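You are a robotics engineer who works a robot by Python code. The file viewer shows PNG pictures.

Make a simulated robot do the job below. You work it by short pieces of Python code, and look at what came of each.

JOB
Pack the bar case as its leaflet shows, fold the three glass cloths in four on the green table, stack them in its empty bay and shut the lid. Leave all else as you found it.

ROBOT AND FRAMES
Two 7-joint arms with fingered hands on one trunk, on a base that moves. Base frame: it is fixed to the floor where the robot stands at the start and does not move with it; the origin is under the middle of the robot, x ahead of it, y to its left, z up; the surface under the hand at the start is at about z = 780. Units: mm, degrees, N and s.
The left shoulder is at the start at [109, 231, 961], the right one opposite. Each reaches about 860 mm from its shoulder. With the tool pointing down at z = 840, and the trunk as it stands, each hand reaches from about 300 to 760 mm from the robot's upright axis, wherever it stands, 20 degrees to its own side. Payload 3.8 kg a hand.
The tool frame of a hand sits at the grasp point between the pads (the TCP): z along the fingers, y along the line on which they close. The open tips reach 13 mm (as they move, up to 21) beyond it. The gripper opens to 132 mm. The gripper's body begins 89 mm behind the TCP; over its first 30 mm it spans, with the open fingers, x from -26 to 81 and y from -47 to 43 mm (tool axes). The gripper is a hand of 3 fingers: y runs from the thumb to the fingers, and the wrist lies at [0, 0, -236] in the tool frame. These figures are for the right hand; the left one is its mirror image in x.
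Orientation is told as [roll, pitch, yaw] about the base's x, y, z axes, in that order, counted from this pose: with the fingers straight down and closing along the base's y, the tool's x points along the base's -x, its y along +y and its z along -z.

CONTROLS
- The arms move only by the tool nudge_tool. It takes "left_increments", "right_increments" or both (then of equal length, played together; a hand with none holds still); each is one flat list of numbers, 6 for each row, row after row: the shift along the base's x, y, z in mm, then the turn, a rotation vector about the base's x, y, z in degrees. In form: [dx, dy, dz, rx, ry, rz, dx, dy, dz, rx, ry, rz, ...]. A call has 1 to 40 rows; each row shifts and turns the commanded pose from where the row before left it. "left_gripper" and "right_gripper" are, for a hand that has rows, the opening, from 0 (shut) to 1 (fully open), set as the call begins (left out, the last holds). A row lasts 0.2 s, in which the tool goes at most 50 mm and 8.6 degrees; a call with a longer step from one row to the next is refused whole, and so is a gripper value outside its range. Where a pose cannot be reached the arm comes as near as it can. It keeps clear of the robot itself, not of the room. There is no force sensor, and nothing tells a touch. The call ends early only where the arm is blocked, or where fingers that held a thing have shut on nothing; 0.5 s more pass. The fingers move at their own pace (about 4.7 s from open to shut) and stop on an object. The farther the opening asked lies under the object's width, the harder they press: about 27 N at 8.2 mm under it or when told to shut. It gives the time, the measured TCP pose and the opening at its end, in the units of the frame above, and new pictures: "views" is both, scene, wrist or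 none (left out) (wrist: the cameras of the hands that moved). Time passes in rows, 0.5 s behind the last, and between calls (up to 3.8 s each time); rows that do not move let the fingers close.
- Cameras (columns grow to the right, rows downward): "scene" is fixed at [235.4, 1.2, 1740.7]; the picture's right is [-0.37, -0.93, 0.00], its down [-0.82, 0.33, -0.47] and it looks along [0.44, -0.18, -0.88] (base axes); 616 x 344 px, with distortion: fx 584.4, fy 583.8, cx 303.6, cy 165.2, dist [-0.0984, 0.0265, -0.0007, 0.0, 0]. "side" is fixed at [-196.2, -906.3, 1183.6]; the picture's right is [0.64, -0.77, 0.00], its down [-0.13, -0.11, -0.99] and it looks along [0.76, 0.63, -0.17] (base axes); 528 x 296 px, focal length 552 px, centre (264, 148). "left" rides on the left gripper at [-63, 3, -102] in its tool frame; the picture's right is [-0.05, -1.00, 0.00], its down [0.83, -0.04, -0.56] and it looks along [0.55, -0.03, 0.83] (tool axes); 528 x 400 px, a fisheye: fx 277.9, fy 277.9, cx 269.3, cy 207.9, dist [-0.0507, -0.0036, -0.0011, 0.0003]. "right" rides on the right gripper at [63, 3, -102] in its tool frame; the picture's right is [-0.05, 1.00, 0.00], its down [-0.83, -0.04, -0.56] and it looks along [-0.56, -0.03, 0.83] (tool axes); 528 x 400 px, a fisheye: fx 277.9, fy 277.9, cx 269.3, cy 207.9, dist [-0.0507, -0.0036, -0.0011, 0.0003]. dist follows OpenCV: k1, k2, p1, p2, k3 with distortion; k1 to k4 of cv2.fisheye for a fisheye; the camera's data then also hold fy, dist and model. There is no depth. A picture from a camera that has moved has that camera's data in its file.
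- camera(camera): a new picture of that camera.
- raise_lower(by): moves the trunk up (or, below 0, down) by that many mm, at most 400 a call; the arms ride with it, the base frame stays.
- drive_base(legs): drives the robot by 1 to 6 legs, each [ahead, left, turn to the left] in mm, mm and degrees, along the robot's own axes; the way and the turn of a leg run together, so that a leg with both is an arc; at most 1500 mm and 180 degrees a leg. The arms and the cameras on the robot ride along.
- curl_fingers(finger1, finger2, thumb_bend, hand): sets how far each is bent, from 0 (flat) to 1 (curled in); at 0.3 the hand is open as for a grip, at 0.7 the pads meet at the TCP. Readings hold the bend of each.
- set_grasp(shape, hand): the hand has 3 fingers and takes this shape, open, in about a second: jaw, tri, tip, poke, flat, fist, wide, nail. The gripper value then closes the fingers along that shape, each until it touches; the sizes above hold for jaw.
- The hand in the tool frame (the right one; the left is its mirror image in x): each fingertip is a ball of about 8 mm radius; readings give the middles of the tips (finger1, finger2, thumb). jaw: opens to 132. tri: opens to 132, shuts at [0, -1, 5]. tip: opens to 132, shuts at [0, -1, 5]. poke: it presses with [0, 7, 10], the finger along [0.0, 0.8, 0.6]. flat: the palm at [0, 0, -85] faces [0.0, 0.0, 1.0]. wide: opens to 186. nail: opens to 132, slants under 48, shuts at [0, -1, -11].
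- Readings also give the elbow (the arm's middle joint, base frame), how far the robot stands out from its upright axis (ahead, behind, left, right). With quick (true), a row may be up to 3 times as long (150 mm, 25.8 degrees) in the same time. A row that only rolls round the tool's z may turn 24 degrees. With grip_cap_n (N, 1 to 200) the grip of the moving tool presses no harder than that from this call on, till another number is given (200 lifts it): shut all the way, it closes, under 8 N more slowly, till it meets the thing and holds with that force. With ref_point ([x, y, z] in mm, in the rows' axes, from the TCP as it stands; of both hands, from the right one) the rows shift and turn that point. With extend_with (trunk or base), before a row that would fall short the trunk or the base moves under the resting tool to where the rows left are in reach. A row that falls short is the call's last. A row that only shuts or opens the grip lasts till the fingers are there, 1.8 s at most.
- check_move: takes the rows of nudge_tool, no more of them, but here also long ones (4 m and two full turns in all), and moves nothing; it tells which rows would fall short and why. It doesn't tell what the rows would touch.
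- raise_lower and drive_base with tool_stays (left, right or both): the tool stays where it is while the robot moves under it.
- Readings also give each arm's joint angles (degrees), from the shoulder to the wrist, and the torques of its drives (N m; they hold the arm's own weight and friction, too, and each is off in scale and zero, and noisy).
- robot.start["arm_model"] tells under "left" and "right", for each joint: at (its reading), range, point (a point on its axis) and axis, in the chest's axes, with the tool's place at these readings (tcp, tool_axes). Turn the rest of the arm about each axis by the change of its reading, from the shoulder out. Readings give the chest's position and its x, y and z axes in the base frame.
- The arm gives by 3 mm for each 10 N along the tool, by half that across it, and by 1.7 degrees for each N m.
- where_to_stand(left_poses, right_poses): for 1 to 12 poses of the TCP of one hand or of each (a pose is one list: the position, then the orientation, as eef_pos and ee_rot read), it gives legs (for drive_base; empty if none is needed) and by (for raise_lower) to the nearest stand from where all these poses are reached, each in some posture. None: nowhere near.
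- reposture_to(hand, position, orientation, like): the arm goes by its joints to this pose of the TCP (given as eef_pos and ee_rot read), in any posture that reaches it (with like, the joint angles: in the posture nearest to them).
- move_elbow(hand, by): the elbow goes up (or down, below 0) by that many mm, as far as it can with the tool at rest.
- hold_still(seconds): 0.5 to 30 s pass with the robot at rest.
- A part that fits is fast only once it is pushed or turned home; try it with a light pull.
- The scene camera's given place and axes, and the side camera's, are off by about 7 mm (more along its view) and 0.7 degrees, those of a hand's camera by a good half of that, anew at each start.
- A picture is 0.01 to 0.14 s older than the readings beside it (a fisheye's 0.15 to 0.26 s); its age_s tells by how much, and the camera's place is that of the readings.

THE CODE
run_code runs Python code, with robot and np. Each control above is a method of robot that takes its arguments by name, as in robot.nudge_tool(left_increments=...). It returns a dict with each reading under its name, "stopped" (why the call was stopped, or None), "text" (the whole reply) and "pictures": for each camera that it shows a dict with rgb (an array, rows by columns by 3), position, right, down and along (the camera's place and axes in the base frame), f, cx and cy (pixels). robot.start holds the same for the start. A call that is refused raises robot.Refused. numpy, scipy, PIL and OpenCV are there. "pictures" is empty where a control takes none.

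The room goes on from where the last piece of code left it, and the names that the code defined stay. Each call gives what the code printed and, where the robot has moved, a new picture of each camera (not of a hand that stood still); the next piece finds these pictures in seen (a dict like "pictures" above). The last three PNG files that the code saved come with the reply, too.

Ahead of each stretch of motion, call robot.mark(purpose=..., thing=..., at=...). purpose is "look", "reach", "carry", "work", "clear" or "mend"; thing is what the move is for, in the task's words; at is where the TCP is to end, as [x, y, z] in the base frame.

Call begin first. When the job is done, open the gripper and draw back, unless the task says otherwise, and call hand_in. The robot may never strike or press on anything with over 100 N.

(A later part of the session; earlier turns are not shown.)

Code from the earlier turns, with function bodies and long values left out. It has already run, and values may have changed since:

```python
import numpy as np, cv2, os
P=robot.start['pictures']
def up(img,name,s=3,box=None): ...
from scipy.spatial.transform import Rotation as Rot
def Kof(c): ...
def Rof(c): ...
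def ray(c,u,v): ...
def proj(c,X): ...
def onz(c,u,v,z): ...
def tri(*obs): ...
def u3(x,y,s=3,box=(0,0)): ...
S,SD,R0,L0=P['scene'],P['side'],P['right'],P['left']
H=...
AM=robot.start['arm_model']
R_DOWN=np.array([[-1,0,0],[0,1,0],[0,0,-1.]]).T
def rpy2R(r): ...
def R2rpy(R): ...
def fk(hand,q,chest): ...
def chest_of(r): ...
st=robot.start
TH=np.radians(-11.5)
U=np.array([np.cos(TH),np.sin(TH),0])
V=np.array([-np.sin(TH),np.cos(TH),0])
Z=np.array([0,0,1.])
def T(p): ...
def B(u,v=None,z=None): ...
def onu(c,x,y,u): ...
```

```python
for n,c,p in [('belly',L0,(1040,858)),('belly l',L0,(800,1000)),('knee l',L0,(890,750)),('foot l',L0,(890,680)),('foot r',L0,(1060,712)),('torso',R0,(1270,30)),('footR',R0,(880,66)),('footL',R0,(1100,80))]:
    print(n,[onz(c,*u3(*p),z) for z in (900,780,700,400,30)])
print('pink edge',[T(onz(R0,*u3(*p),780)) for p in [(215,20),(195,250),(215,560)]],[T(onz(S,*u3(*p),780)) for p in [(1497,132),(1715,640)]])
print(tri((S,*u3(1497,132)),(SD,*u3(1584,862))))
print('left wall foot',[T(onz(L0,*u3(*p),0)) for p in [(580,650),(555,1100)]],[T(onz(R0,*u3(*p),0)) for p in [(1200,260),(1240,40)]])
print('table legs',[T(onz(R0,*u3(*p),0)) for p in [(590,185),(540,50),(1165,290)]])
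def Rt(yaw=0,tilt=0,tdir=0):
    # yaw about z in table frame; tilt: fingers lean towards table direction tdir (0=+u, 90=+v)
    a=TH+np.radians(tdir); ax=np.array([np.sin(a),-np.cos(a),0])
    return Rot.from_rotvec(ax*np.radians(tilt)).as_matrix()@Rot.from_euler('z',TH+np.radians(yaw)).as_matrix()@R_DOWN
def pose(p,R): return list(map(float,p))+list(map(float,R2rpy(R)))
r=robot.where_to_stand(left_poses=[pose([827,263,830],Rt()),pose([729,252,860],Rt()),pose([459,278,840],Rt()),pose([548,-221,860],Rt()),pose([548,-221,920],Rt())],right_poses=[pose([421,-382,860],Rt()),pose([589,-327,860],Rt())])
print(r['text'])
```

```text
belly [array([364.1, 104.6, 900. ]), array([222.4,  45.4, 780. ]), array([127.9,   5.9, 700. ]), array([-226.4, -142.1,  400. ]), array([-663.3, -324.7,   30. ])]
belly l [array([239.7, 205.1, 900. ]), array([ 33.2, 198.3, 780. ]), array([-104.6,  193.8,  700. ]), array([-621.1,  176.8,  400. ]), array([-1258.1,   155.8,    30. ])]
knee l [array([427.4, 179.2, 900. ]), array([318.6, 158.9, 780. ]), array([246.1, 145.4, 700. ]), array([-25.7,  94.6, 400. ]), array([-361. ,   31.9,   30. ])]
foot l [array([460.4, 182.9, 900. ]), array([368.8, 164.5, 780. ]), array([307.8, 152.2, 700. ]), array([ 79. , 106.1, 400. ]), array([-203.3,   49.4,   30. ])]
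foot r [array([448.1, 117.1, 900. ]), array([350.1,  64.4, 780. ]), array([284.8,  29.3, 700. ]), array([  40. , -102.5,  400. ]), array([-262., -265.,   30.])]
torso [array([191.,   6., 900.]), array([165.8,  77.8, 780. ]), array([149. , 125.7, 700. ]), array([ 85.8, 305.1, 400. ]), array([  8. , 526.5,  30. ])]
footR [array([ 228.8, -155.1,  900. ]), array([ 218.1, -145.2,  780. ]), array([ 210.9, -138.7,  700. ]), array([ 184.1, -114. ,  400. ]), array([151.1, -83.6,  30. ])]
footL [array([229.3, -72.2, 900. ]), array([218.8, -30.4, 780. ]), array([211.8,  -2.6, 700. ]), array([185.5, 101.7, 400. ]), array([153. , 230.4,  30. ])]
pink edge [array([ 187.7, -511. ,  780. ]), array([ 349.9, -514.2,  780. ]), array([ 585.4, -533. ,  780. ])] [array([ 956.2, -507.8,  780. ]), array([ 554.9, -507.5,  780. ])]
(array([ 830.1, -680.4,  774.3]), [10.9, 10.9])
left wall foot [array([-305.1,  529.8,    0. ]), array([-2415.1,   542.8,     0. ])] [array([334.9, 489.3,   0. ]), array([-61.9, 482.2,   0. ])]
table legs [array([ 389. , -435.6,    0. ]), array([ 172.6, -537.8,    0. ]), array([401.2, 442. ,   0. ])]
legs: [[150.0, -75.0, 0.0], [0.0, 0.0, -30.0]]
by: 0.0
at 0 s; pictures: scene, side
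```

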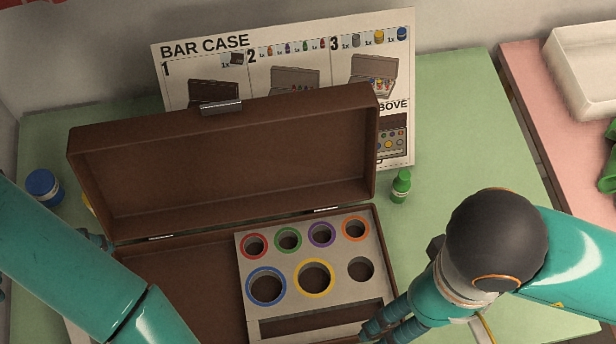

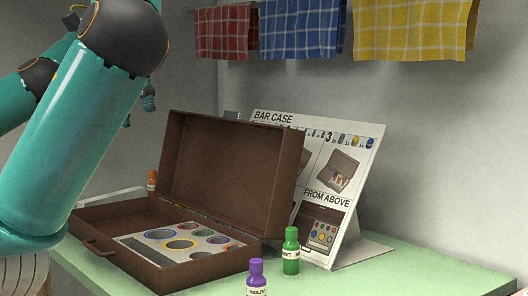

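```python
LOG=[]
def show(r,hands=('left','right')):
    global st
    if 'chest position' in r: st=r
    print('t',r.get('clock'),'stopped',r.get('stopped'))
    for h in hands:
        if h+'_eef_pos' in r:
            print(h,'T',T(r[h+'_eef_pos']),'rpy',r[h+'_ee_rot'],'w',r[h+'_grip_width'],'q',r[h+'_joint angles'],'elbowT',T(r[h+'_elbow']))
    print('chestT',T(r['chest position']),'bow',round(float(np.degrees(np.arcsin(-r['chest axes'][0][2]))),1),'base',r['robot x, y, heading'],'out',r['stands out'],'travel',r['trunk travel left (down, up)'])
robot.mark(purpose='reach',thing='orange bottle',at=[729,252,860])
r=robot.raise_lower(by=200,tool_stays='both')
print(r['text']); show(r)
```

```text
clock: 3.9
left_eef_pos: [572.9, 214.8, 1027.0]
left_ee_rot: [0.5, 0.2, -0.3]
left_grip_width: 132.0
left_shape: jaw
left_bend: [0.3, 0.3, 0.3]
left_fingertips: [[-10.8, 73.8, 4.7], [11.9, 73.3, 5.5], [0.5, -74.7, 3.9]]
left_joint angles: [132.5, -10.5, 114.7, 76.2, 77.7, 94.2, -127.8]
left_joint torques: [18.72, 4.45, -5.36, -1.12, -0.07, -0.04, -0.2]
left_elbow: [321.0, 56.0, 1234.1]
right_eef_pos: [320.3, -184.7, 1109.1]
right_ee_rot: [-0.1, -0.3, -0.1]
right_grip_width: 132.0
right_shape: jaw
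right_bend: [0.3, 0.3, 0.3]
right_fingertips: [[12.5, 74.9, 5.0], [-11.7, 74.2, 4.2], [0.6, -74.5, 4.1]]
right_joint angles: [-2.8, 142.4, 49.5, 120.9, -40.6, 78.1, 147.3]
right_joint torques: [9.2, 2.77, 3.72, -6.01, 0.03, 0.05, 0.02]
right_elbow: [142.0, -422.2, 1384.2]
trunk travel left (down, up): [-439.0, 42.0]
robot x, y, heading: [3.4, -2.1, -0.0]
stands out: [660.0, 280.0, 320.0, 500.0]
chest position: [15.7, 0.0, 1143.2]
chest axes: [[0.9536, 0.0, -0.3011], [0.0, 1.0, 0.0], [0.3011, 0.0, 0.9536]]
t 3.9 stopped None
left T [ 518.6  324.7 1027. ] rpy [0.5, 0.2, -0.3] w 132.0 q [132.5, -10.5, 114.7, 76.2, 77.7, 94.2, -127.8] elbowT [ 303.4  118.9 1234.1]
right T [ 350.7 -117.1 1109.1] rpy [-0.1, -0.3, -0.1] w 132.0 q [-2.8, 142.4, 49.5, 120.9, -40.6, 78.1, 147.3] elbowT [ 223.3 -385.4 1384.2]
chestT [  15.4    3.1 1143.2] bow 17.5 base [3.4, -2.1, -0.0] out [660.0, 280.0, 320.0, 500.0] travel [-439.0, 42.0]
at 4 s; pictures: scene, side
```

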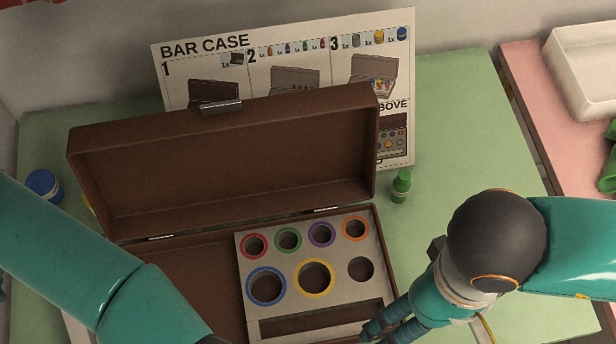

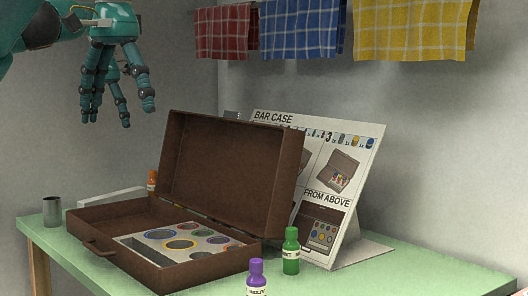

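```python
def lim(h): a=np.array(AM[h]['range']); return a[:,0],a[:,1]
def ik(h,p,R,chest,q0,qref=None,w=0.02,iters=200,margin=2):
    lo,hi=lim(h); lo=lo+margin; hi=hi-margin; q=np.clip(np.array(q0,float),lo,hi)
    for it in range(iters):
        pp,RR,pts,ax=fk(h,q,chest)
        e=np.r_[p-pp,Rot.from_matrix(R@RR.T).as_rotvec()*300]
        J=np.r_[np.cross(ax,pp-pts).T,ax.T*300]*np.pi/180
        act=np.ones(7)
        for _ in range(3):
            Ja=J*act; Jp=Ja.T@np.linalg.inv(Ja@Ja.T+0.05*np.eye(6)); dq=Jp@e
            if qref is not None and it<iters-15: dq+=(np.diag(act)-Jp@Ja)@((np.array(qref)-q)*0.2)
            bad=((q<=lo+1e-6)&(dq<0))|((q>=hi-1e-6)&(dq>0))
            if not bad.any(): break
            act[bad]=0
        m=np.abs(dq).max(); dq*=min(1,10/max(m,1e-9)); q=np.clip(q+dq,lo,hi)
        if m<0.02: break
    pp,RR,pts,ax=fk(h,q,chest)
    return q,np.linalg.norm(p-pp)+np.linalg.norm(Rot.from_matrix(R@RR.T).as_rotvec())*300,pts
def chest_at(u,v,hd,bow=17.5,z=1143,fx=12.3):
    Rz=Rot.from_euler('z',TH+np.radians(hd)).as_matrix()
    return B(u,v,z)+Rz@np.array([fx,0,0]), Rz@Rot.from_euler('y',bow,degrees=True).as_matrix()
def sols(h,p,R,chest,n=25,seed=0):
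    rng=np.random.default_rng(seed); lo,hi=lim(h); out=[]
    for i in range(n):
        q,e,pts=ik(h,p,R,chest,lo+(hi-lo)*rng.random(7),iters=60)
        if e<1.5: out.append((q,T(pts[3])))
    return sorted(out,key=lambda a:a[1][2])
ch=chest_at(140,-40,0)
for n,p,R in [('orange',B(664,392,860),Rt(180)),('blue',B(758,423,830),Rt(180,15,20)),('jig',B(394,364,840),Rt(180)),('hole or',B(581,-107,920),Rt(180))]:
    print(n)
    s=sols('left',p,R,ch)
    for q,e in s[::max(1,len(s)//6)]: print('  ',q,e)
for n,p,R in [('purple',B(489,-290,860),Rt(0)),('hole',B(581,-49,920),Rt(0))]:
    print(n)
    s=sols('right',p,R,ch)
    for q,e in s[::max(1,len(s)//6)]: print('  ',q,e)
up(seen['side']['rgb'],'a.png',6,(0,140,200,280))
```

```text
orange
   [  52.7   54.6   -7.5   79.8   55.5 -111.   -78.6] [ 380.9  424.3 1005.4]
   [  52.8   54.9   -7.9   79.8 -124.   110.7  101.6] [ 380.7  425.2 1006.7]
   [ 87.5   3.6  81.1  81.3 117.4 105.5  30.3] [ 494.7  154.7 1030.1]
   [  59.9   69.7  -33.2   80.2 -103.4   95.2  108.6] [ 373.4  459.5 1076.3]
   [ 60.5  70.3 -34.6  80.3  77.4 -94.4 -71.2] [ 373.3  460.5 1079.9]
   [ 70.4  76.6 -53.7  80.8  87.5 -85.1 -69.9] [ 375.4  466.  1122.9]
   [ 116.3   11.1  126.3   80.8  -99.3  -72.3 -154.9] [ 516.6  146.4 1182.1]
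   [ 118.3   12.7  129.7   80.7 -102.5  -69.5 -154.3] [ 516.1  151.3 1194.3]
   [ 126.    21.6  144.9   80.3 -119.   -57.4 -149.1] [ 509.2  183.4 1244.4]
   [ 125.9   70.5 -144.8   80.3  -48.5   50.8   97.3] [ 420.3  400.8 1269.4]
blue
   [  58.4   35.1   14.6   65.1 -162.    98.7   79.1] [422.9 341.8 965.1]
   [ 57.4  47.2  -5.2  65.1  38.7 -92.5 -89.4] [408.7 389.4 994.2]
   [ 82.7   9.3  76.5  66.2 133.6  88.6  41. ] [ 491.3  192.9 1015. ]
   [ 61.2  58.8 -27.4  65.3  57.7 -82.8 -80.7] [ 402.8  423.3 1040.2]
   [  64.    62.3  -36.1   65.5 -116.1   78.9  101.5] [ 402.9  430.7 1058.6]
   [ 73.6  68.8 -58.7  66.   77.6 -69.2 -74.9] [ 407.2  439.  1103.2]
   [ 108.9   15.   126.1   65.9  -88.1  -60.3 -151.1] [ 520.8  179.8 1145.9]
   [ 111.2   16.9  131.3   65.8  -92.9  -57.  -151.1] [ 521.1  185.5 1159.8]
   [ 116.6   23.3  144.8   65.5 -107.5  -48.  -149. ] [ 518.8  207.2 1194. ]
   [ 116.2   62.3 -143.9   65.5  -45.6   36.7   93.7] [ 456.1  375.6 1228.4]
jig
   [  79.6  -12.    93.9  140.1  -66.  -113.   164. ] [444.8  88.7 971.1]
   [  -7.7   67.6   21.7  136.9   73.1 -100.9  -55.8] [ 135.   505.6 1028.4]
   [ -15.7   79.9   21.7  136.4 -102.5   87.3  127.7] [ 141.4  522.7 1097. ]
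   [-30.5  93.1  28.1 135.5 -98.6  72.1 130.4] [ 160.5  524.5 1171.9]
   [ 134.8  124.3 -145.   138.3 -103.7   67.2  129.1] [ 165.3  513.2 1198.2]
   [-56.1 100.9  47.6 134.2  83.1 -61.9 -48.3] [ 179.7  515.8 1219.4]
   [ 57.5 118.3 -72.4 139.9 -95.9  51.9 132.6] [ 203.3  499.7 1262.4]
   [ 10.4 126.7 -30.5 138.   90.3 -38.6 -46.9] [ 238.   469.4 1308.7]
hole or
   [  97.2   22.   -61.3   87.5   80.1 -100.7   -6.8] [ 517.4  180.9 1106.1]
   [  97.5   22.1  -61.7   87.5   80.5 -100.3   -6.7] [ 517.7  181.3 1108. ]
   [111.4  27.1 -80.8  87.8  96.  -83.8  -6.2] [ 519.7  184.3 1185.7]
   [ 151.6   11.6 -137.6   87.   162.   -44.4  -39.7] [ 427.8   62.8 1349.1]
   [ 155.8    6.  -145.    86.7   -2.8   43.1  129.4] [ 406.3   34.5 1353.5]
purple
   [  42.9   58.3  -20.6  132.3   72.1 -112.9  -26.8] [ 338.6 -525.   988.8]
   [  48.2   67.   -29.5  132.6   76.5 -103.2  -23.9] [ 344.6 -544.7 1035.3]
   [ 71.5  81.3 -60.6 133.7  82.9 -82.4 -20.1] [ 360.3 -556.5 1139.3]
   [-55.7 137.8  58.3 125.9 -85.5  56.3 156.4] [ 362.5 -506.  1259.8]
   [-52.3 138.8  54.4 126.  -84.4  54.3 156.2] [ 364.  -500.6 1267.8]
   [-39.5 145.   38.8 126.6 -78.5  44.7 154.4] [ 370.6 -469.9 1303.7]
   [-39.5 145.   38.8 126.6 -78.5  44.7 154.4] [ 370.6 -469.9 1303.7]
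   [-39.5 145.   38.8 126.6 101.5 -44.7 -25.6] [ 370.6 -469.9 1303.8]
   [ 139.6   71.  -144.9  132.8  -88.3   41.6  162.3] [ 400.6 -469.8 1318.2]
hole
   [  89.    31.8  -54.4   99.3   78.4 -106.    -8.7] [ 508.7 -329.  1080.3]
   [  92.    33.9  -58.7   99.4   81.5 -102.    -8. ] [ 511.4 -334.  1098.8]
   [104.7  39.2 -75.7  99.7  92.4 -87.3  -7.2] [ 514.4 -340.2 1169.2]
   [ 154.    19.4 -143.8   98.7  162.   -37.9  -46.2] [ 426.6 -184.1 1373.8]
   [ 154.6   18.4 -145.    98.6  -15.3   37.5  131.7] [ 423.5 -178.7 1374.9]
at 4 s; pictures: a.png
```

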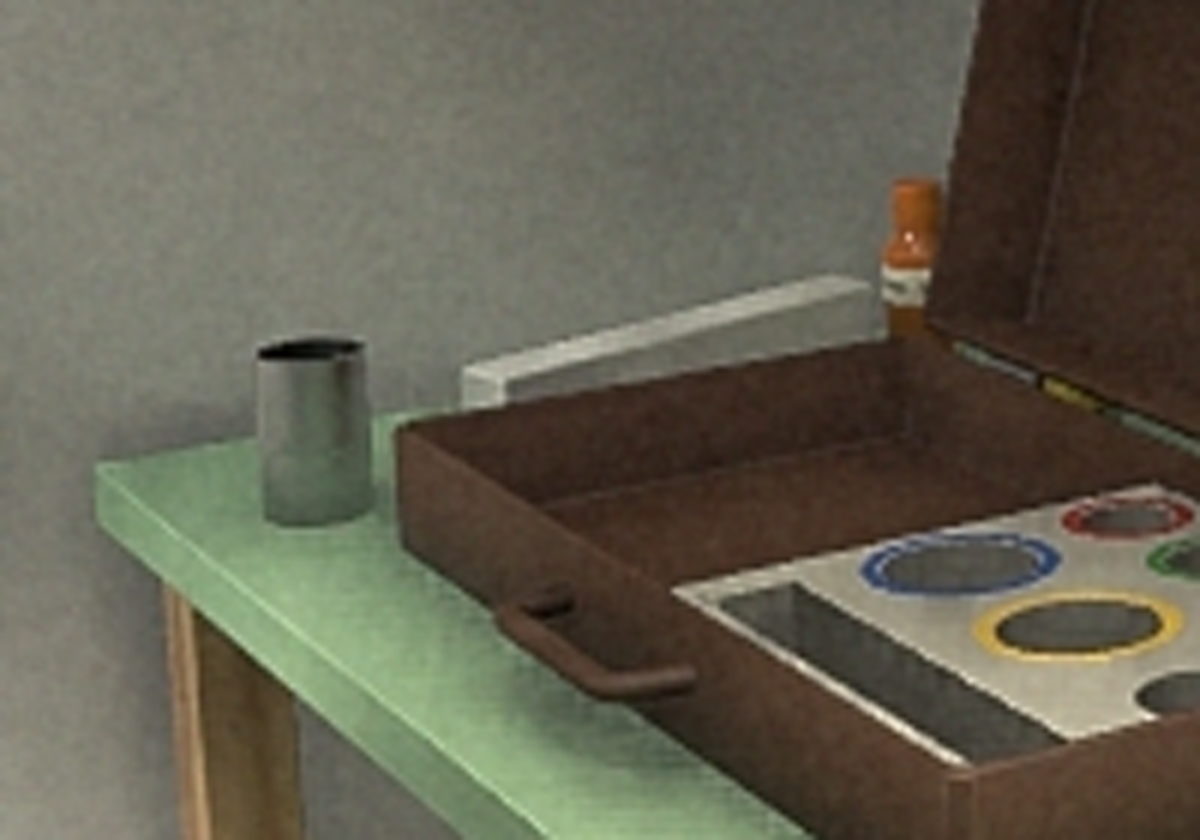

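```python
def cam(n): return robot.camera(camera=n)['pictures'][n]
L1=cam('left'); R1=cam('right')
up(L1['rgb'],'a.png',2.5); up(R1['rgb'],'b.png',2.5)
```

```text
at 4 s; pictures: a.png, b.png
```

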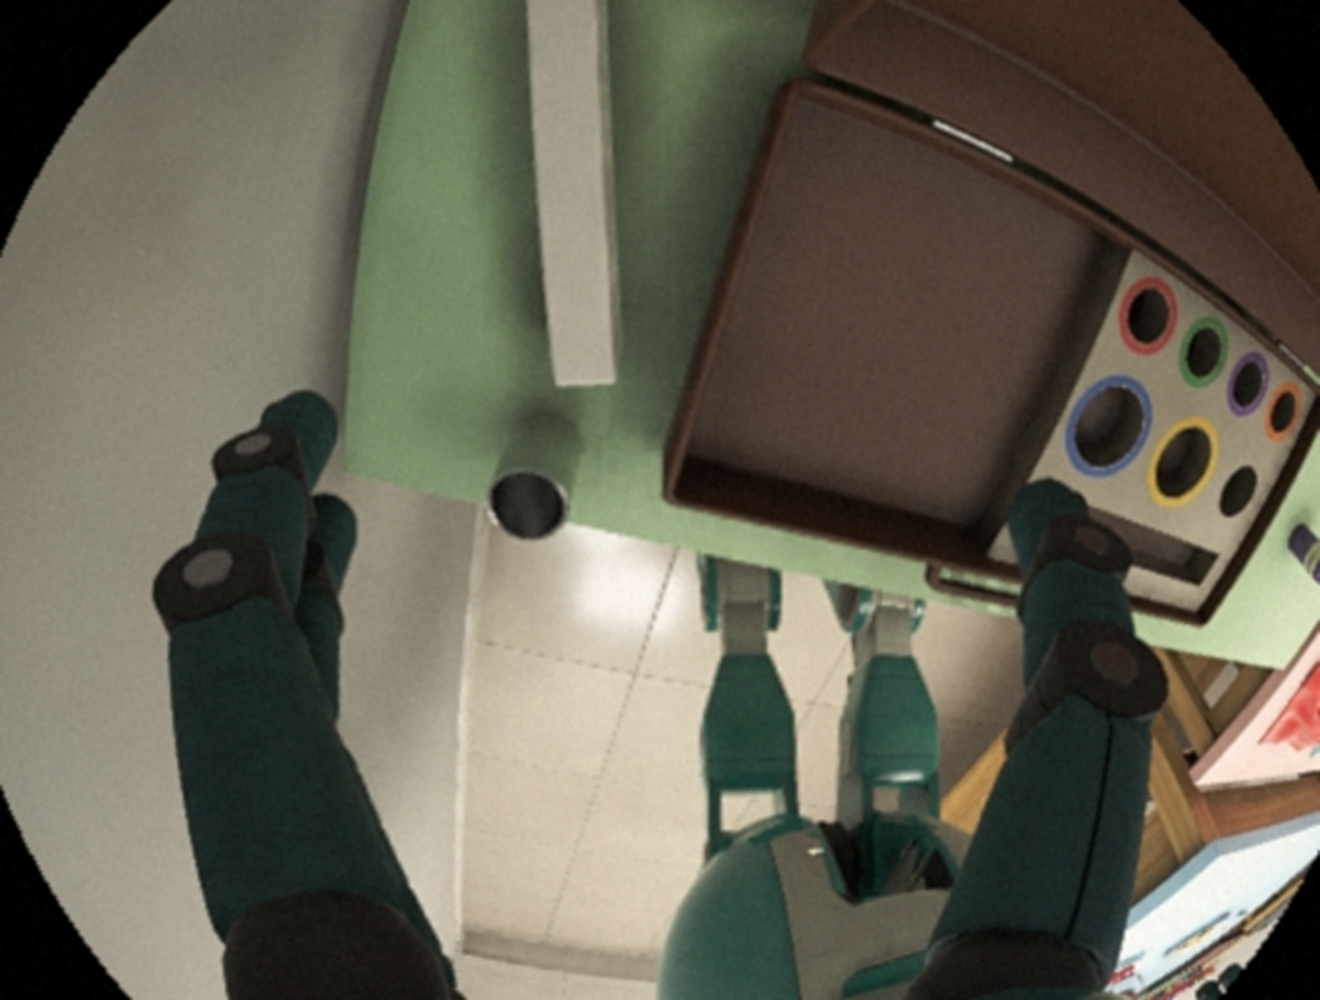

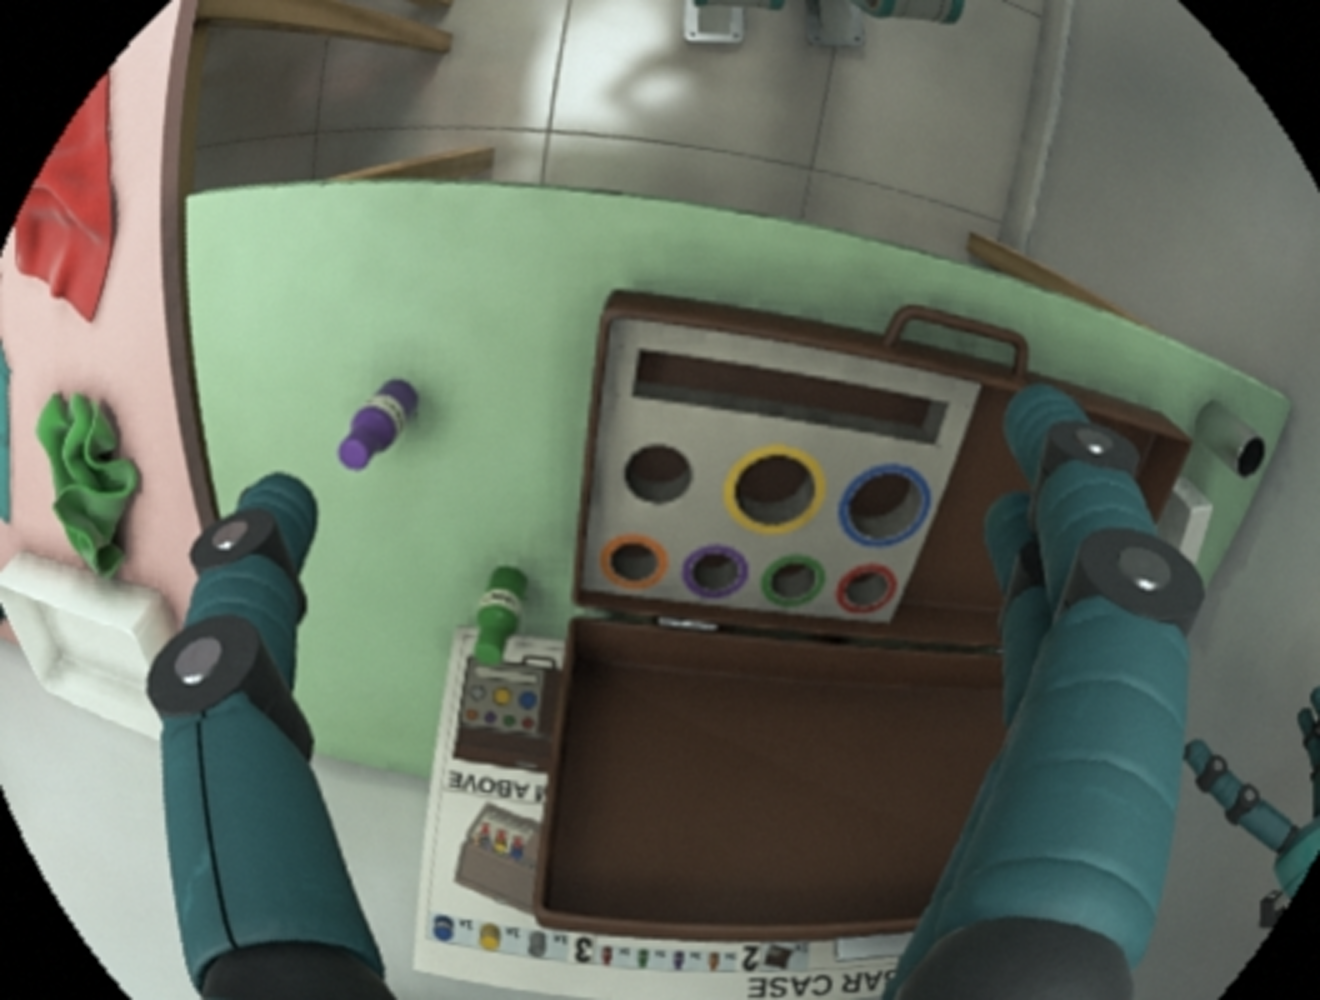

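```python
c0=chest_of(robot.start); c1=chest_of(st)
for h in('left','right'):
    q=np.array(robot.start[h+'_joint angles']); p,R,_,_=fk(h,q,c0)
    for s in np.linspace(0,1,30):
        ch=(c0[0]*(1-s)+c1[0]*s,Rot.from_euler('y',35.9*(1-s)+17.5*s,degrees=True).as_matrix())
        q,e,pts=ik(h,p,R,ch,q,margin=0)
    print(h,q,st[h+'_joint angles'])
def branch(h,p,R,ch,seed):
    # sweep the elbow's swivel from one solution
    q,e,pts=ik(h,p,R,ch,seed,iters=100); out=[]
    if e>2: return out
    lo,hi=lim(h)
    for sg in(1,-1):
        qq=q.copy(); nprev=None
        for k in range(60):
            pp,RR,pts,ax=fk(h,qq,ch); J=np.r_[np.cross(ax,pp-pts).T,ax.T*300]
            n=np.linalg.svd(J)[2][-1]
            n=n*sg*np.sign(n[2]) if nprev is None else n*np.sign(n@nprev)
            nprev=n; q2=qq+n*6
            if (q2<lo+2).any() or (q2>hi-2).any(): break
            qq,e,pts=ik(h,p,R,ch,q2,iters=10); out.append((qq,T(pts[3])))
    return out
for base in [(170,-110,0),(150,-130,-10),(130,-130,-15),(170,-150,-10)]:
    ch=chest_at(*base); print(base,'shoulder',T(fk('left',[0]*7,ch)[2][1]))
    for n,p,R in [('orange',B(664,392,860),Rt(200)),('orange t',B(664,392,860),Rt(200,15,20)),('blue',B(758,423,830),Rt(200,15,25)),('jig',B(394,364,840),Rt(220)),('jig hi',B(394,364,930),Rt(220)),('jig t',B(394,364,930),Rt(220,15,40)),('hole or',B(581,-107,920),Rt(180)),('hole jig',B(510,-100,900),Rt(180)),('slot',B(440,-20,880),Rt(90))]:
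        o=branch('left',p,R,ch,[50,50,-10,90,60,-100,-50])
        o=[a for a in o if a[1][2]<1200]
        if o: b=min(o,key=lambda a:a[1][1]); print('  ',n,b[0],b[1])
        else: print('  ',n,'none')
```

```text
left [ 132.7  -10.5  115.    76.3   77.4   94.  -127.6] [132.5, -10.5, 114.7, 76.2, 77.7, 94.2, -127.8]
right [ -2.8 142.5  49.4 120.9 -40.6  78.1 147.4] [-2.8, 142.4, 49.5, 120.9, -40.6, 78.1, 147.3]
(170, -110, 0) shoulder [ 201.4  132.9 1137. ]
   orange [  46.    57.     3.1   78.1   52.6 -112.2  -69. ] [ 381.3  373.7 1000.5]
   orange t [  37.8   42.9   21.6   95.3   32.6 -112.1  -76. ] [355.3 336.5 929.7]
   blue [  95.6   17.   105.2   64.9  -68.8  -74.5 -134.9] [ 543.3  145.4 1084. ]
   jig [ -12.2   52.8   37.5  131.4   67.8 -111.8  -37.1] [114.6 400.1 976. ]
   jig hi [ -21.    68.7   52.2  132.1   88.3 -109.2  -28.5] [ 121.5  439.7 1069.1]
   jig t none
   hole or [  86.3   29.8  -52.1  104.9   77.2 -109.5   -3.4] [ 535.2  173.6 1063.4]
   hole jig [  82.9   30.8  -55.4  119.5   77.8 -109.     9.4] [ 527.8  184.3 1045.2]
   slot [106.6  52.7 -88.9 141.7  84.6 -75.4 -68. ] [ 520.5  257.4 1193.8]
(150, -130, -10) shoulder [ 223.1  103.8 1137. ]
   orange [  31.1   62.3   19.    77.4   53.4 -111.7  -72.6] [ 382.4  355.5 1002.6]
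   orange t [  27.5   45.9   37.    94.8   32.8 -112.2  -80.6] [360.3 314.1 928.4]
   blue [  91.2   30.   108.3   64.9  -67.8  -75.5 -138.8] [ 561.   134.9 1082.5]
   jig [ -24.    44.9   51.4  128.9   67.7 -110.6  -44.1] [110.1 366.1 982.1]
   jig hi [ -35.6   58.1   65.9  129.8   87.1 -108.7  -35.9] [ 112.9  403.9 1072.3]
   jig t [-44.   51.7  68.7 141.9  76.3 -96.4 -34.3] [  64.   385.6 1083.8]
   hole or [  79.8   44.4  -47.1  113.2   80.1 -109.1   -0.7] [ 548.3  175.6 1063.8]
   hole jig [  75.7   44.2  -49.1  127.3   79.9 -109.3   11.9] [ 539.7  182.6 1043. ]
   slot none
(130, -130, -15) shoulder [ 223.2   96.5 1137. ]
   orange [  26.4   62.1   27.3   75.5   50.4 -112.7  -75.3] [385.4 343.4 999.1]
   orange t [  23.6   47.1   43.    93.3   32.8 -111.6  -81.7] [360.1 308.3 930.8]
   blue [  89.3   36.6  110.8   62.5  -68.8  -74.8 -138.5] [ 559.1  136.2 1085.3]
   jig [ -27.1   41.7   55.5  127.7   67.5 -110.3  -45.3] [109.6 360.1 983.8]
   jig hi [ -39.    54.    69.3  128.6   86.5 -108.8  -37.3] [ 112.1  397.1 1072. ]
   jig t [ -34.5   43.3   71.7  141.    73.  -108.5  -39.1] [  84.1  369.3 1023. ]
   hole or [  76.1   49.8  -43.4  114.    80.4 -109.3   -1.4] [ 544.7  174.7 1062.6]
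   hole jig [  71.7   49.5  -44.8  128.1   80.2 -109.5   11.1] [ 535.7  182.6 1041.7]
   slot none
(170, -150, -10) shoulder [ 243.1   83.8 1137. ]
   orange [  26.2   63.5   22.6   78.6   55.  -111.3  -74.3] [ 383.2  346.4 1004. ]
   orange t [  24.3   46.2   40.8   95.6   34.  -112.4  -83.2] [364.4 301.6 927.1]
   blue [  92.    32.4  111.4   66.7  -69.3  -74.7 -143.4] [ 580.7  125.9 1089.5]
   jig [ -27.1   42.6   54.9  127.5   67.8 -109.7  -49.4] [109.8 339.5 986.4]
   jig hi [ -38.8   54.7   68.9  128.4   86.6 -108.6  -41.7] [ 110.   375.5 1073.1]
   jig t [ -33.7   43.1   71.8  140.5   73.5 -108.2  -44.5] [  83.   342.9 1019.1]
   hole or [  77.4   47.5  -45.6  119.4   81.7 -109.5    1.9] [ 561.3  175.8 1061. ]
   hole jig [  74.1   47.3  -48.5  133.2   81.4 -108.9   14.8] [ 553.9  181.1 1043.9]
   slot none
at 4 s; pictures: none, as the robot has not moved
```

```python
from scipy.spatial.transform import Slerp
def cur(h): return np.array(st[h+'_eef_pos'],float),rpy2R(st[h+'_ee_rot'])
def rv(Ra,Rb): return Rot.from_matrix(Rb@Ra.T).as_rotvec()
def dense(wps,blend=40,n=40):
    # polyline with rounded corners; wps: (p,R) or (p,R,blend)
    ps=[np.array(w[0],float) for w in wps]; Rs=[w[1] for w in wps]; m=len(ps)
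    sl=Slerp(np.arange(m),Rot.from_matrix(Rs))
    L=[max(np.linalg.norm(ps[i+1]-ps[i]),np.degrees(np.linalg.norm(rv(Rs[i],Rs[i+1])))*2,1e-6) for i in range(m-1)]
    def at(s):
        i=min(int(s),m-2); return ps[i]+(ps[i+1]-ps[i])*(s-i)
    out=[]; s0=0
    for i in range(1,m):
        if i<m-1:
            b=wps[i][2] if len(wps[i])>2 else blend
            a=min(b/L[i-1],0.5); c=min(b/L[i],0.5)
        else: a=c=0
        for s in np.linspace(s0,i-a,n): out.append((at(s),sl(s).as_matrix()))
        if i<m-1 and b>0:
            ra=rv(Rs[i],sl(i-a).as_matrix()); rc=rv(Rs[i],sl(i+c).as_matrix())
            for t in np.linspace(0,1,n):
                out.append(((1-t)**2*at(i-a)+2*t*(1-t)*ps[i]+t*t*at(i+c),Rot.from_rotvec((1-t)**2*ra+t*t*rc).as_matrix()@Rs[i]))
        s0=i+c
    return out
def cost(D,v,w): return np.r_[0,np.cumsum([max(np.linalg.norm(b[0]-a[0])/v,np.degrees(np.linalg.norm(rv(a[1],b[1])))/w) for a,b in zip(D[:-1],D[1:])])]
def ease(n,ramp=2):
    w=np.array([min(1,(i+1)/(ramp+1),(n-i)/(ramp+1)) for i in range(n)]); return np.cumsum(w)/w.sum(),w.sum()/w.max()
def sample(D,c,fr):
    out=[]
    for f in fr:
        x=f*c[-1]; i=int(min(max(np.searchsorted(c,x)-1,0),len(D)-2)); t=np.clip((x-c[i])/max(c[i+1]-c[i],1e-9),0,1)
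        out.append((D[i][0]+(D[i+1][0]-D[i][0])*t,Rot.from_rotvec(rv(D[i][1],D[i+1][1])*t).as_matrix()@D[i][1]))
    return out
def path(wps,v=40,w=7.5,blend=40,n=None,ramp=2):
    D=dense(wps,blend); c=cost(D,v,w)
    if n is None:
        n=1
        while ease(n,ramp)[1]<c[-1]: n+=1
    return [(np.array(wps[0][0],float),wps[0][1])]+sample(D,c,ease(n,ramp)[0])
def rows(PP): return [float(x) for a,b in zip(PP[:-1],PP[1:]) for x in np.r_[b[0]-a[0],np.degrees(rv(a[1],b[1]))]]
# room, in table axes
HU,HZ,LA=622,833,np.radians(15)
def dbox(p,c,ax,half):
    q=np.abs((p-c)@ax)-half; return np.linalg.norm(np.maximum(q,0),axis=-1)+np.minimum(q.max(-1),0)
def room(p):
    I=np.eye(3); d={}
    d['lwall']=492-p[:,1]; d['bwall']=948-p[:,0]; d['table']=dbox(p,np.array([646,7,765]),I,np.array([303,485,15]))
    d['case']=dbox(p,np.array([508,77,806]),I,np.array([113,228,27]))
    e1=np.array([np.sin(LA),0,np.cos(LA)]); e2=np.array([np.cos(LA),0,-np.sin(LA)])
    d['lid']=dbox(p,np.array([HU,77,HZ])+e1*112+e2*28,np.array([e1,[0,1,0],e2]).T,np.array([112,228,28]))
    a=np.radians(32); f1=np.array([np.sin(a),0,np.cos(a)]); f2=np.array([np.cos(a),0,-np.sin(a)])
    d['leaf']=dbox(p,np.array([773,-35,914]),np.array([f1,[0,1,0],f2]).T,np.array([156,212,3]))
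    d['rail']=dbox(p,np.array([860,20,1240]),I,np.array([20,470,78]))
    return d
MT=np.array([U,V,Z]).T
def body(h,p,R,pts,op=60):
    sx=1 if h=='right' else -1; S_=[]
    for a,b,r,nm in((pts[1],pts[3],52,'upper'),(pts[3],pts[5],46,'fore')):
        for t in np.linspace(0,1,6): S_.append((a+(b-a)*t,r,nm))
    for l,r,nm in [((0,0,-236),42,'wrist'),((0,0,-180),40,'wrist'),((0,0,-125),45,'palm'),((63*sx,3,-108),24,'cam')]+[((x,s*y,z),r,'fing') for s,xs in((1,(-12,12)),(-1,(0,))) for x in xs for y,z,r in((op/2+8,5,8),(op/2+16,-25,12),(max(op/2+14,45),-55,13))]:
        S_.append((p+R@np.array(l,float),r,nm))
    return S_
def sim(h,PP,q=None,ch=None,op=60,pr=True,skip=()):
    q=np.array(st[h+'_joint angles'] if q is None else q,float); ch=ch or chest_of(st); best={}; Q=[]; em=0
    for a,b in zip(PP[:-1],PP[1:]):
        for t in(0.34,0.67,1):
            p=a[0]+(b[0]-a[0])*t; R=Rot.from_rotvec(rv(a[1],b[1])*t).as_matrix()@a[1]
            q,e,pts=ik(h,p,R,ch,q,iters=12,margin=0.5)
        em=max(em,e); Q.append(q); S_=body(h,p,R,pts,op); X=np.array([s[0] for s in S_])@MT; rr=np.array([s[1] for s in S_])
        for k,d in room(X).items():
            d=d-rr; i=d.argmin()
            if k not in best or d[i]<best[k][0]: best[k]=(round(float(d[i])),S_[i][2],len(Q))
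    Q=np.array(Q); lo,hi=lim(h); mg=np.minimum(Q-lo,hi-Q).min(0)
    if pr: print(h,len(Q),'rows err %.1f'%em,'q',q.round(0),'elb',T(pts[3]).round(0),'margin',mg.round(0),'dq %.0f'%(np.abs(np.diff(Q,axis=0)).max() if len(Q)>1 else 0),{k:v for k,v in best.items() if v[0]<45 and k not in skip})
    return q
def jsim(h,qa,qb,ch,op=132):
    best={}; ps=[]
    for t in np.linspace(0,1,30):
        q=np.array(qa)*(1-t)+np.array(qb)*t; p,R,pts,_=fk(h,q,ch); ps.append(p)
        S_=body(h,p,R,pts,op); X=np.array([s[0] for s in S_])@MT; rr=np.array([s[1] for s in S_])
        for k,d in room(X).items():
            d=d-rr; i=d.argmin()
            if k not in best or d[i]<best[k][0]: best[k]=(round(float(d[i])),S_[i][2],round(t,2))
    ps=np.array(ps); d=ps[-1]-ps[0]; t=np.clip((ps-ps[0])@d/(d@d),0,1); dev=np.linalg.norm(ps-ps[0]-t[:,None]*d,axis=1).max()
    return dev,ps[:,2].min()-min(ps[0,2],ps[-1,2]),best,ps@MT
def test_left(base,q0=None,tl=10):
    ch=chest_at(*base); print('BASE',base)
    Ro=Rt(200,tl,20); Rh=Rt(180,tl,0)
    q,e,pts=ik('left',B(620,380,960),Rt(200,25,20),ch,[45,45,10,90,40,-100,-70],qref=[45,45,10,90,40,-100,-70]); print(q,e,T(pts[3]))
    p=(B(620,380,960),Rt(200,25,20))
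    for name,wp in [('orange',[(B(664,392,900),Ro),(B(664,392,862),Ro)]),
      ('hole',[(B(664,392,945),Ro),(B(570,370,950),Ro),(B(560,-90,945),Rh),(B(581,-107,910),Rh),(B(581,-107,866),Rh)]),
      ('jig',[(B(575,-107,930),Rh),(B(420,330,920),Rt(215)),(B(394,364,890),Rt(220)),(B(394,364,843),Rt(220))]),
      ('jighole',[(B(394,364,925),Rt(220)),(B(510,-100,925),Rt(180)),(B(510,-100,846),Rt(180))]),
      ('blue',[(B(510,-100,920),Rt(180)),(B(560,370,940),Rt(200,20,25)),(B(758,423,900),Rt(205,22,25)),(B(758,423,830),Rt(205,22,25))]),
      ('bluehole',[(B(758,423,910),Rt(205,22,25)),(B(560,380,920),Rt(205,22,25)),(B(510,58,920),Rt(180,22,0)),(B(510,58,833),Rt(180,22,0))]),
      ('bar',[(B(510,58,920),Rt(180,22,0)),(B(560,365,900),Rt(191.5)),(B(560,365,820),Rt(191.5))]),
      ('slot',[(B(560,365,900),Rt(191.5)),(B(440,-20,900),Rt(90)),(B(440,-20,823),Rt(90))])]:
        print(name,end=': '); PP=path([p]+wp); q=sim('left',PP,q,ch,skip=('table','case')); p=PP[-1]
test_left((150,-130,-5)); test_left((130,-140,-10))
```

```text
BASE (150, -130, -5)
[  23.7   56.9   34.1  111.8   48.9 -113.   -65. ] 0.16832798063881826 [306.2 371.  973.2]
orange: left 4 rows err 0.0 q [  33.   56.   18.   86.   47. -107.  -72.] elb [351. 353. 978.] margin [ 92.  79. 116.  37. 115.   2. 100.] dq 12 {'lid': (22, 'fing', 2)}
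hole: left 20 rows err 0.0 q [  76.   38.  -53.  116.   62. -106.   -2.] elb [ 515.  182. 1024.] margin [ 84.  61.  94.  12.  86.   0. 101.] dq 9 {'lwall': (36, 'upper', 6), 'lid': (24, 'fing', 3)}
jig: left 18 rows err 0.0 q [ -24.   57.   44.  127.   73. -102.  -38.] elb [ 102.  397. 1025.] margin [ 42.  56.  95.   2.  73.   1. 134.] dq 20 {'lwall': (11, 'upper', 12), 'lid': (32, 'fing', 1)}
jighole: left 18 rows err 130.8 q [-66. 146.  77. 129.  90. -55.  -2.] elb [ 449.  280. 1236.] margin [  0.   0.  58.   0.  53.   4. 134.] dq 35 {'lwall': (10, 'upper', 7)}
blue: left 22 rows err 124.9 q [-66. 146.  25.  59. 151. -29. -78.] elb [ 442.  297. 1218.] margin [ 0.  0. 59. 12. 13. 41. 94.] dq 20 {'lwall': (19, 'fing', 20), 'lid': (26, 'fing', 17)}
bluehole: left 19 rows err 13.3 q [-66. 143.  59. 142.  47. -62.  24.] elb [ 438.  298. 1230.] margin [ 0.  0. 69.  0. 13. 46. 93.] dq 82 {'lwall': (19, 'fing', 1), 'lid': (31, 'fing', 6)}
bar: left 14 rows err 11.0 q [-66. 117.  49.  95. 108. -52. -65.] elb [ 319.  393. 1231.] margin [  0.   5.  70.   0.  56.  46. 107.] dq 10 {'lwall': (31, 'upper', 9), 'lid': (34, 'fing', 14)}
slot: left 19 rows err 56.1 q [-66. 146.  68. 138.  80. -55. -81.] elb [ 449.  282. 1232.] margin [ 0.  0. 65.  5. 57. 45. 90.] dq 15 {'lwall': (32, 'upper', 4), 'lid': (37, 'fing', 1)}
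BASE (130, -140, -10)
[  19.    56.6   42.   109.3   47.6 -113.   -68.7] 0.1851049749600934 [306.8 353.4 971.2]
orange: left 4 rows err 0.0 q [  29.   58.   26.   83.   45. -107.  -75.] elb [353. 338. 979.] margin [ 87.  81. 108.  40. 116.   2.  97.] dq 12 {'lid': (22, 'fing', 2)}
hole: left 20 rows err 0.0 q [  71.   44.  -48.  118.   62. -107.   -4.] elb [ 509.  180. 1021.] margin [76. 67. 99. 12. 86.  0. 97.] dq 10 {'lid': (24, 'fing', 3)}
jig: left 18 rows err 0.0 q [ -26.   52.   49.  125.   71. -105.  -42.] elb [ 103.  377. 1014.] margin [ 39.  59.  91.   3.  75.   2. 130.] dq 19 {'lwall': (31, 'upper', 12), 'lid': (32, 'fing', 1)}
jighole: left 18 rows err 89.7 q [-66. 146.  75. 126.  91. -57.  -1.] elb [ 464.  243. 1235.] margin [  0.   0.  60.   0.  50.   1. 131.] dq 35 {'lwall': (29, 'upper', 7)}
blue: left 22 rows err 83.5 q [-66. 144.  17.  57. 164. -28. -87.] elb [ 448.  275. 1219.] margin [ 0.  0. 60. 12.  0. 41. 84.] dq 25 {'lwall': (19, 'fing', 20), 'lid': (26, 'fing', 17)}
bluehole: left 19 rows err 20.1 q [-66. 136.  56. 142.  46. -60.  22.] elb [ 427.  296. 1233.] margin [ 0.  0. 72.  0.  0. 47. 84.] dq 84 {'lwall': (19, 'fing', 1), 'lid': (31, 'fing', 6)}
bar: left 14 rows err 13.9 q [-66. 111.  47.  93. 109. -53. -68.] elb [ 316.  380. 1229.] margin [  0.  13.  72.   0.  55.  47. 104.] dq 11 {'lwall': (42, 'upper', 9), 'lid': (34, 'fing', 14)}
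slot: left 19 rows err 20.1 q [-66. 146.  66. 137.  79. -56. -78.] elb [ 464.  245. 1231.] margin [ 0.  0. 76.  5. 56. 44. 91.] dq 9 {'lwall': (43, 'upper', 5), 'lid': (37, 'fing', 1)}
at 4 s; pictures: none, as the robot has not moved
```

```python
def test_left(base,q0=None,tl=12):
    ch=chest_at(*base); print('BASE',base)
    Ro=Rt(200,tl,20); Rh=Rt(180,tl,0)
    q,e,pts=ik('left',B(620,380,960),Rt(200,25,20),ch,[45,45,10,90,40,-100,-70],qref=[45,45,10,90,40,-100,-70]); print(q,e,T(pts[3]))
    p=(B(620,380,960),Rt(200,25,20))
    for name,wp in [('orange',[(B(664,392,900),Ro),(B(664,392,862),Ro)]),
      ('hole',[(B(664,392,945),Ro),(B(570,370,950),Ro),(B(560,-90,945),Rh),(B(581,-107,910),Rh),(B(581,-107,866),Rh)]),
      ('jig',[(B(575,-107,930),Rh),(B(520,280,920),Rt(205)),(B(394,364,890),Rt(220)),(B(394,364,843),Rt(220))]),
      ('jighole',[(B(394,364,920),Rt(220)),(B(510,270,920),Rt(205)),(B(510,-100,920),Rt(180)),(B(510,-100,846),Rt(180))]),
      ('blue',[(B(510,-100,920),Rt(180)),(B(560,370,940),Rt(200,20,25)),(B(758,423,900),Rt(205,22,25)),(B(758,423,830),Rt(205,22,25))]),
      ('bluehole',[(B(758,423,910),Rt(205,22,25)),(B(560,380,920),Rt(205,22,25)),(B(510,58,920),Rt(180,22,0)),(B(510,58,833),Rt(180,22,0))]),
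      ('bar',[(B(510,58,920),Rt(180,22,0)),(B(560,365,900),Rt(191.5)),(B(560,365,820),Rt(191.5))]),
      ('slot',[(B(560,365,900),Rt(191.5)),(B(440,-20,900),Rt(90)),(B(440,-20,823),Rt(90))])]:
        print(name,end=': '); PP=path([p]+wp); q=sim('left',PP,q,ch,skip=('table','case')); p=PP[-1]
test_left((90,-140,-10))
base=(90,-140,-10); ch=chest_at(*base)
# drive with left staying
q=np.array(st['left_joint angles']); p,R=cur('left'); b0=np.r_[T([3.4,-2.1,0])[:2],11.5]
for s in np.linspace(0,1,20):
    q,e,pts=ik('left',p,R,chest_at(*(b0*(1-s)+np.array(base)*s)),q,margin=0)
print('after drive',q,e,T(pts[3])); qd=q
for pos,tl in [((620,370,1000),45),((640,360,1080),60),((660,340,1150),75),((680,330,1200),85),((600,330,1200),70)]:
    for td in(0,20):
        qq,e,pts=ik('left',B(pos),Rt(180+td,tl,td),ch,[45,45,10,90,20,-60,-80],qref=[45,35,10,90,20,-60,-80])
        dev,sink,best,ps=jsim('left',qd,qq,ch)
        print(pos,tl,td,qq.round(0),round(e,1),T(pts[3]).round(0),'dev',round(dev),round(sink),{k:v for k,v in best.items() if v[0]<60})
```

```text
BASE (90, -140, -10)
[  27.6   56.    37.1  101.8   41.9 -112.3  -72. ] 0.14555774379079978 [304.6 338.2 973.6]
orange: left 4 rows err 0.0 q [  37.   56.   24.   75.   39. -104.  -79.] elb [346. 318. 982.] margin [ 96.  79. 113.  48. 122.   3.  93.] dq 12 {'lid': (22, 'fing', 2)}
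hole: left 20 rows err 0.0 q [  71.   42.  -46.  111.   58. -106.  -11.] elb [ 469.  174. 1017.] margin [ 85.  65. 101.  19.  92.   0.  93.] dq 10 {'lid': (24, 'fing', 3)}
jig: left 18 rows err 0.0 q [ -24.   60.   44.  119.   74. -100.  -38.] elb [ 100.  396. 1036.] margin [ 42.  59.  98.  20.  75.   2. 134.] dq 12 {'lwall': (29, 'upper', 14), 'lid': (32, 'fing', 1)}
jighole: left 18 rows err 0.0 q [  69.   44.  -48.  116.   70. -106.   -4.] elb [ 462.  186. 1011.] margin [ 41.  54.  94.  17.  71.   3. 134.] dq 15 {'lwall': (27, 'upper', 5)}
blue: left 22 rows err 0.0 q [ 51.  70. -19.  50.  62. -69. -70.] elb [ 385.  326. 1059.] margin [ 55.  47. 100.  15.  79.   3. 102.] dq 23 {'lwall': (19, 'fing', 20), 'lid': (26, 'fing', 17)}
bluehole: left 19 rows err 0.0 q [-44. 146.  34. 136.  49. -44.  28.] elb [ 403.  240. 1289.] margin [ 22.   0. 110.   4.  86.  36. 103.] dq 21 {'lwall': (19, 'fing', 1), 'lid': (31, 'fing', 6)}
bar: left 14 rows err 0.0 q [ 13.  92. -10.  89.  91. -75. -66.] elb [ 273.  399. 1133.] margin [ 25.   2. 114.   4.  64.  37. 106.] dq 14 {'lwall': (38, 'upper', 9), 'lid': (34, 'fing', 14)}
slot: left 19 rows err 19.6 q [-66. 146.  66. 130.  84. -55. -87.] elb [ 424.  245. 1231.] margin [ 0.  0. 76. 12. 54. 38. 80.] dq 22 {'lwall': (41, 'upper', 1), 'lid': (37, 'fing', 1)}
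after drive [ 128.4   22.5  104.8  104.9   69.4   84.9 -167.2] 3.974095049939277e-05 [ 483.7   26.3 1277. ]
(620, 370, 1000) 45 0 [ 19.  50.  51. 112.  52. -98. -92.] 0.3 [260. 335. 942.] dev 458 0 {'lwall': (-149, 'fing', np.float64(0.41)), 'lid': (16, 'fing', np.float64(0.97))}
(620, 370, 1000) 45 20 [  24.   46.   45.  119.   32. -104.  -75.] 0.2 [283. 314. 928.] dev 462 0 {'lwall': (-127, 'fing', np.float64(0.38)), 'lid': (-5, 'fing', np.float64(0.97))}
(640, 360, 1080) 60 0 [ 24.  50.  55. 115.  52. -92. -91.] 0.3 [279. 330. 945.] dev 458 -5 {'lwall': (-145, 'fing', np.float64(0.41)), 'lid': (37, 'fing', np.float64(1.0))}
(640, 360, 1080) 60 20 [ 29.  47.  45. 124.  28. -99. -75.] 0.2 [306. 308. 935.] dev 467 -3 {'lwall': (-118, 'fing', np.float64(0.38)), 'lid': (16, 'fing', np.float64(1.0))}
(660, 340, 1150) 75 0 [ 28.  49.  54. 119.  50. -82. -89.] 0.3 [298. 320. 945.] dev 451 -5 {'lwall': (-136, 'fing', np.float64(0.45))}
(660, 340, 1150) 75 20 [ 34.  46.  43. 127.  21. -91. -74.] 0.2 [329. 294. 938.] dev 457 -2 {'lwall': (-103, 'fing', np.float64(0.38))}
(680, 330, 1200) 85 0 [ 32.  49.  51. 118.  47. -73. -89.] 0.3 [317. 314. 951.] dev 448 -4 {'lwall': (-131, 'fing', np.float64(0.45))}
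(680, 330, 1200) 85 20 [ 38.  45.  40. 126.  15. -83. -75.] 0.2 [350. 284. 944.] dev 451 -1 {'lwall': (-95, 'fing', np.float64(0.41))}
(600, 330, 1200) 70 0 [  34.   56.   61.  124.   55. -103.  -84.] 0.3 [324. 336. 987.] dev 432 -5 {'lwall': (-146, 'fing', np.float64(0.41))}
(600, 330, 1200) 70 20 [  41.   55.   48.  132.   30. -112.  -73.] 0.3 [355. 317. 991.] dev 435 -2 {'lwall': (-117, 'fing', np.float64(0.38))}
at 4 s; pictures: none, as the robot has not moved
```

```python
import time
def fk_fast(h,Q,chest):
    m=AM[h]; cp,cR=chest; n=len(Q); R=np.tile(np.eye(3),(n,1,1)); t=np.zeros((n,3)); pts=[]
    for i in range(7):
        p=np.array(m['point'][i]); a=np.array(m['axis'][i]); a=a/np.linalg.norm(a)
        pts.append(cp+(R@p+t)@cR.T)
        Ri=Rot.from_rotvec(np.radians(Q[:,i]-m['at'][i])[:,None]*a).as_matrix()
        t=np.einsum('nij,nj->ni',R,p-Ri@p)+t; R=R@Ri
    return cp+(R@np.array(m['tcp'])+t)@cR.T, cR@R@np.array(m['tool_axes']).T, np.array(pts).transpose(1,0,2)
def jfast(h,qa,qb,ch,op=132):
    t=np.linspace(0,1,16)[:,None]; ps,R,pts=fk_fast(h,np.array(qa)*(1-t)+np.array(qb)*t,ch); sx=1 if h=='right' else -1
    loc=np.array([(0,0,-236),(0,0,-125),(63*sx,3,-108),(12,op/2+8,5),(-12,op/2+8,5),(0,-op/2-8,5)]); rr=np.array([42,45,24,12,12,12,52,48])
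    X=np.concatenate([ps[:,None]+np.einsum('nij,kj->nki',R,loc),pts[:,3:4],(pts[:,3:4]+pts[:,5:6])/2],1)
    cl=min((d-np.tile(rr,len(t))).min() for d in room(X.reshape(-1,3)@MT).values())
    d=ps[-1]-ps[0]; s=np.clip((ps-ps[0])@d/(d@d),0,1); dev=np.linalg.norm(ps-ps[0]-s[:,None]*d,axis=1).max()
    return dev,cl,np.linalg.norm(np.diff(ps,axis=0),axis=1).sum(),ps@MT,R[-1],pts[-1]@MT
from scipy.optimize import differential_evolution
def search(qa,ch,goal,j6=-25):
    def f(x):
        dev,cl,Ln,ps,R,pts=jfast('left',qa,x,ch)
        return Ln+np.linalg.norm(ps[-1]-goal)+10*max(0,dev-175)+20*max(0,50-cl)+2*np.degrees(np.linalg.norm(rv(R,Rt(200,25,20))))
    r=differential_evolution(f,[(10,90),(0,50),(-40,45),(60,135),(-40,60),(-100,j6),(-130,-50)],seed=1,maxiter=40,popsize=10,polish=False)
    dev,cl,Ln,ps,R,pts=jfast('left',qa,r.x,ch); print(r.x.round(0),'cost',round(r.fun),'dev',round(dev),'cl',round(cl),'len',round(Ln),'end',ps[-1],'z',(R[:,2]@MT).round(2)*100,'elb',pts[3]); return r.x
t0=time.time()
xa=search(qd,ch,np.array([620,380,960]))
xb=search(np.array(st['left_joint angles']),chest_of(st),np.array([520,325,1000]))
for b in [(0,-140,-10),(40,-140,-10)]:
    xc=search(np.array(st['left_joint angles']),chest_at(*b),np.array([560,350,1000]))
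print(time.time()-t0)
```

```text
[ 90.   0.  45. 135. -40. -26. -64.] cost 3241 dev 229 cl -8 len 732 end [ 482.8  283.9 1462.7] z [20. 71. 68.] elb [ 468.3  -43.5 1051.9]
[ 90.   0.  45.  95. -39. -58. -88.] cost 6041 dev 178 cl -185 len 822 end [ 601.3  545.9 1272.9] z [72. 69. -5.] elb [ 320.2  227.9 1053. ]
[ 45.   1.  45. 124. -37. -54. -83.] cost 1262 dev 173 cl 36 len 775 end [ 569.5  355.9 1060.9] z [66. 75. -4.] elb [245.3  54.5 857.3]
[ 30.   0.  45. 127. -26. -44. -96.] cost 2000 dev 169 cl -3 len 772 end [ 576.1  369.  1017.1] z [72. 69.  2.] elb [208.   82.3 824.1]
6.1644287109375
at 4 s; pictures: none, as the robot has not moved
```

```python
xc=search(np.array(st['left_joint angles']),chest_at(0,-150,0),np.array([520,370,1000]))
test_left((130,-150,0))
robot.mark(purpose='reach',thing='orange bottle',at=[729,252,860])
r=robot.drive_base(legs=[[-22,-147,-11.5]]); show(r)
```

```text
[ 84.   0.  45. 106. -39. -67. -96.] cost 1209 dev 175 cl 50 len 820 end [ 640.8  304.6 1227.4] z [ 79.  60. -14.] elb [ 346.5   19.3 1022.1]
BASE (130, -150, 0)
[  36.3   55.2   24.5  102.2   43.9 -111.1  -70.4] 0.09763968724917285 [299.9 344.6 978.7]
orange: left 4 rows err 0.0 q [  46.   53.   12.   76.   41. -104.  -78.] elb [344. 322. 985.] margin [105.  76. 125.  47. 120.   4.  94.] dq 12 {'lid': (22, 'fing', 2)}
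hole: left 20 rows err 0.0 q [  76.   34.  -52.  111.   58. -106.  -10.] elb [ 470.  175. 1018.] margin [90. 57. 95. 18. 92.  0. 94.] dq 10 {'lid': (24, 'fing', 3)}
jig: left 18 rows err 0.0 q [-19.  72.  33. 119.  78. -93. -37.] elb [  98.  403. 1070.] margin [ 46.  55.  96.  20.  72.   2. 135.] dq 18 {'lwall': (24, 'upper', 14), 'lid': (32, 'fing', 1)}
jighole: left 18 rows err 0.0 q [  74.   36.  -55.  116.   69. -106.   -4.] elb [ 463.  187. 1011.] margin [ 46.  46.  92.  17.  67.   3. 135.] dq 28 {'lwall': (24, 'upper', 4)}
blue: left 22 rows err 0.0 q [ 62.  64. -31.  51.  62. -69. -69.] elb [ 384.  329. 1061.] margin [ 87.  29.  94.  14.  70.   3. 103.] dq 14 {'lwall': (19, 'fing', 20), 'lid': (26, 'fing', 17)}
bluehole: left 19 rows err 0.0 q [-60. 146.  56. 135.  51. -54.  16.] elb [ 389.  285. 1244.] margin [  6.   0.  91.   5.  71.  37. 103.] dq 21 {'lwall': (19, 'fing', 1), 'lid': (31, 'fing', 6)}
bar: left 14 rows err 0.0 q [-66. 130.  46.  82. 120. -51. -75.] elb [ 317.  354. 1230.] margin [ 0.  2. 88.  6. 44. 52. 97.] dq 11 {'lid': (34, 'fing', 14)}
slot: left 19 rows err 64.2 q [-66. 146.  69. 134.  83. -55. -92.] elb [ 392.  286. 1232.] margin [ 0.  0. 65. 10. 45. 47. 80.] dq 17 {'lid': (37, 'fing', 1)}
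t 6.0 stopped None
left T [ 565.8   66.2 1027.5] rpy [0.5, 0.1, -11.5] w 132.0 q [132.5, -10.5, 114.7, 76.3, 77.6, 94.2, -127.8] elbowT [ 314.3  -95.1 1235. ]
right T [ 315.2 -334.1 1109.6] rpy [-0.2, -0.4, -11.3] w 132.0 q [-2.7, 142.3, 49.5, 120.9, -40.5, 78.2, 147.3] elbowT [ 138.1 -573.8 1384.1]
chestT [   9.7 -151.2 1142.9] bow 17.5 base [-36.2, -145.5, -11.3] out [660.0, 280.0, 320.0, 500.0] travel [-439.0, 43.0]
at 6 s; pictures: scene, right, left, side
```

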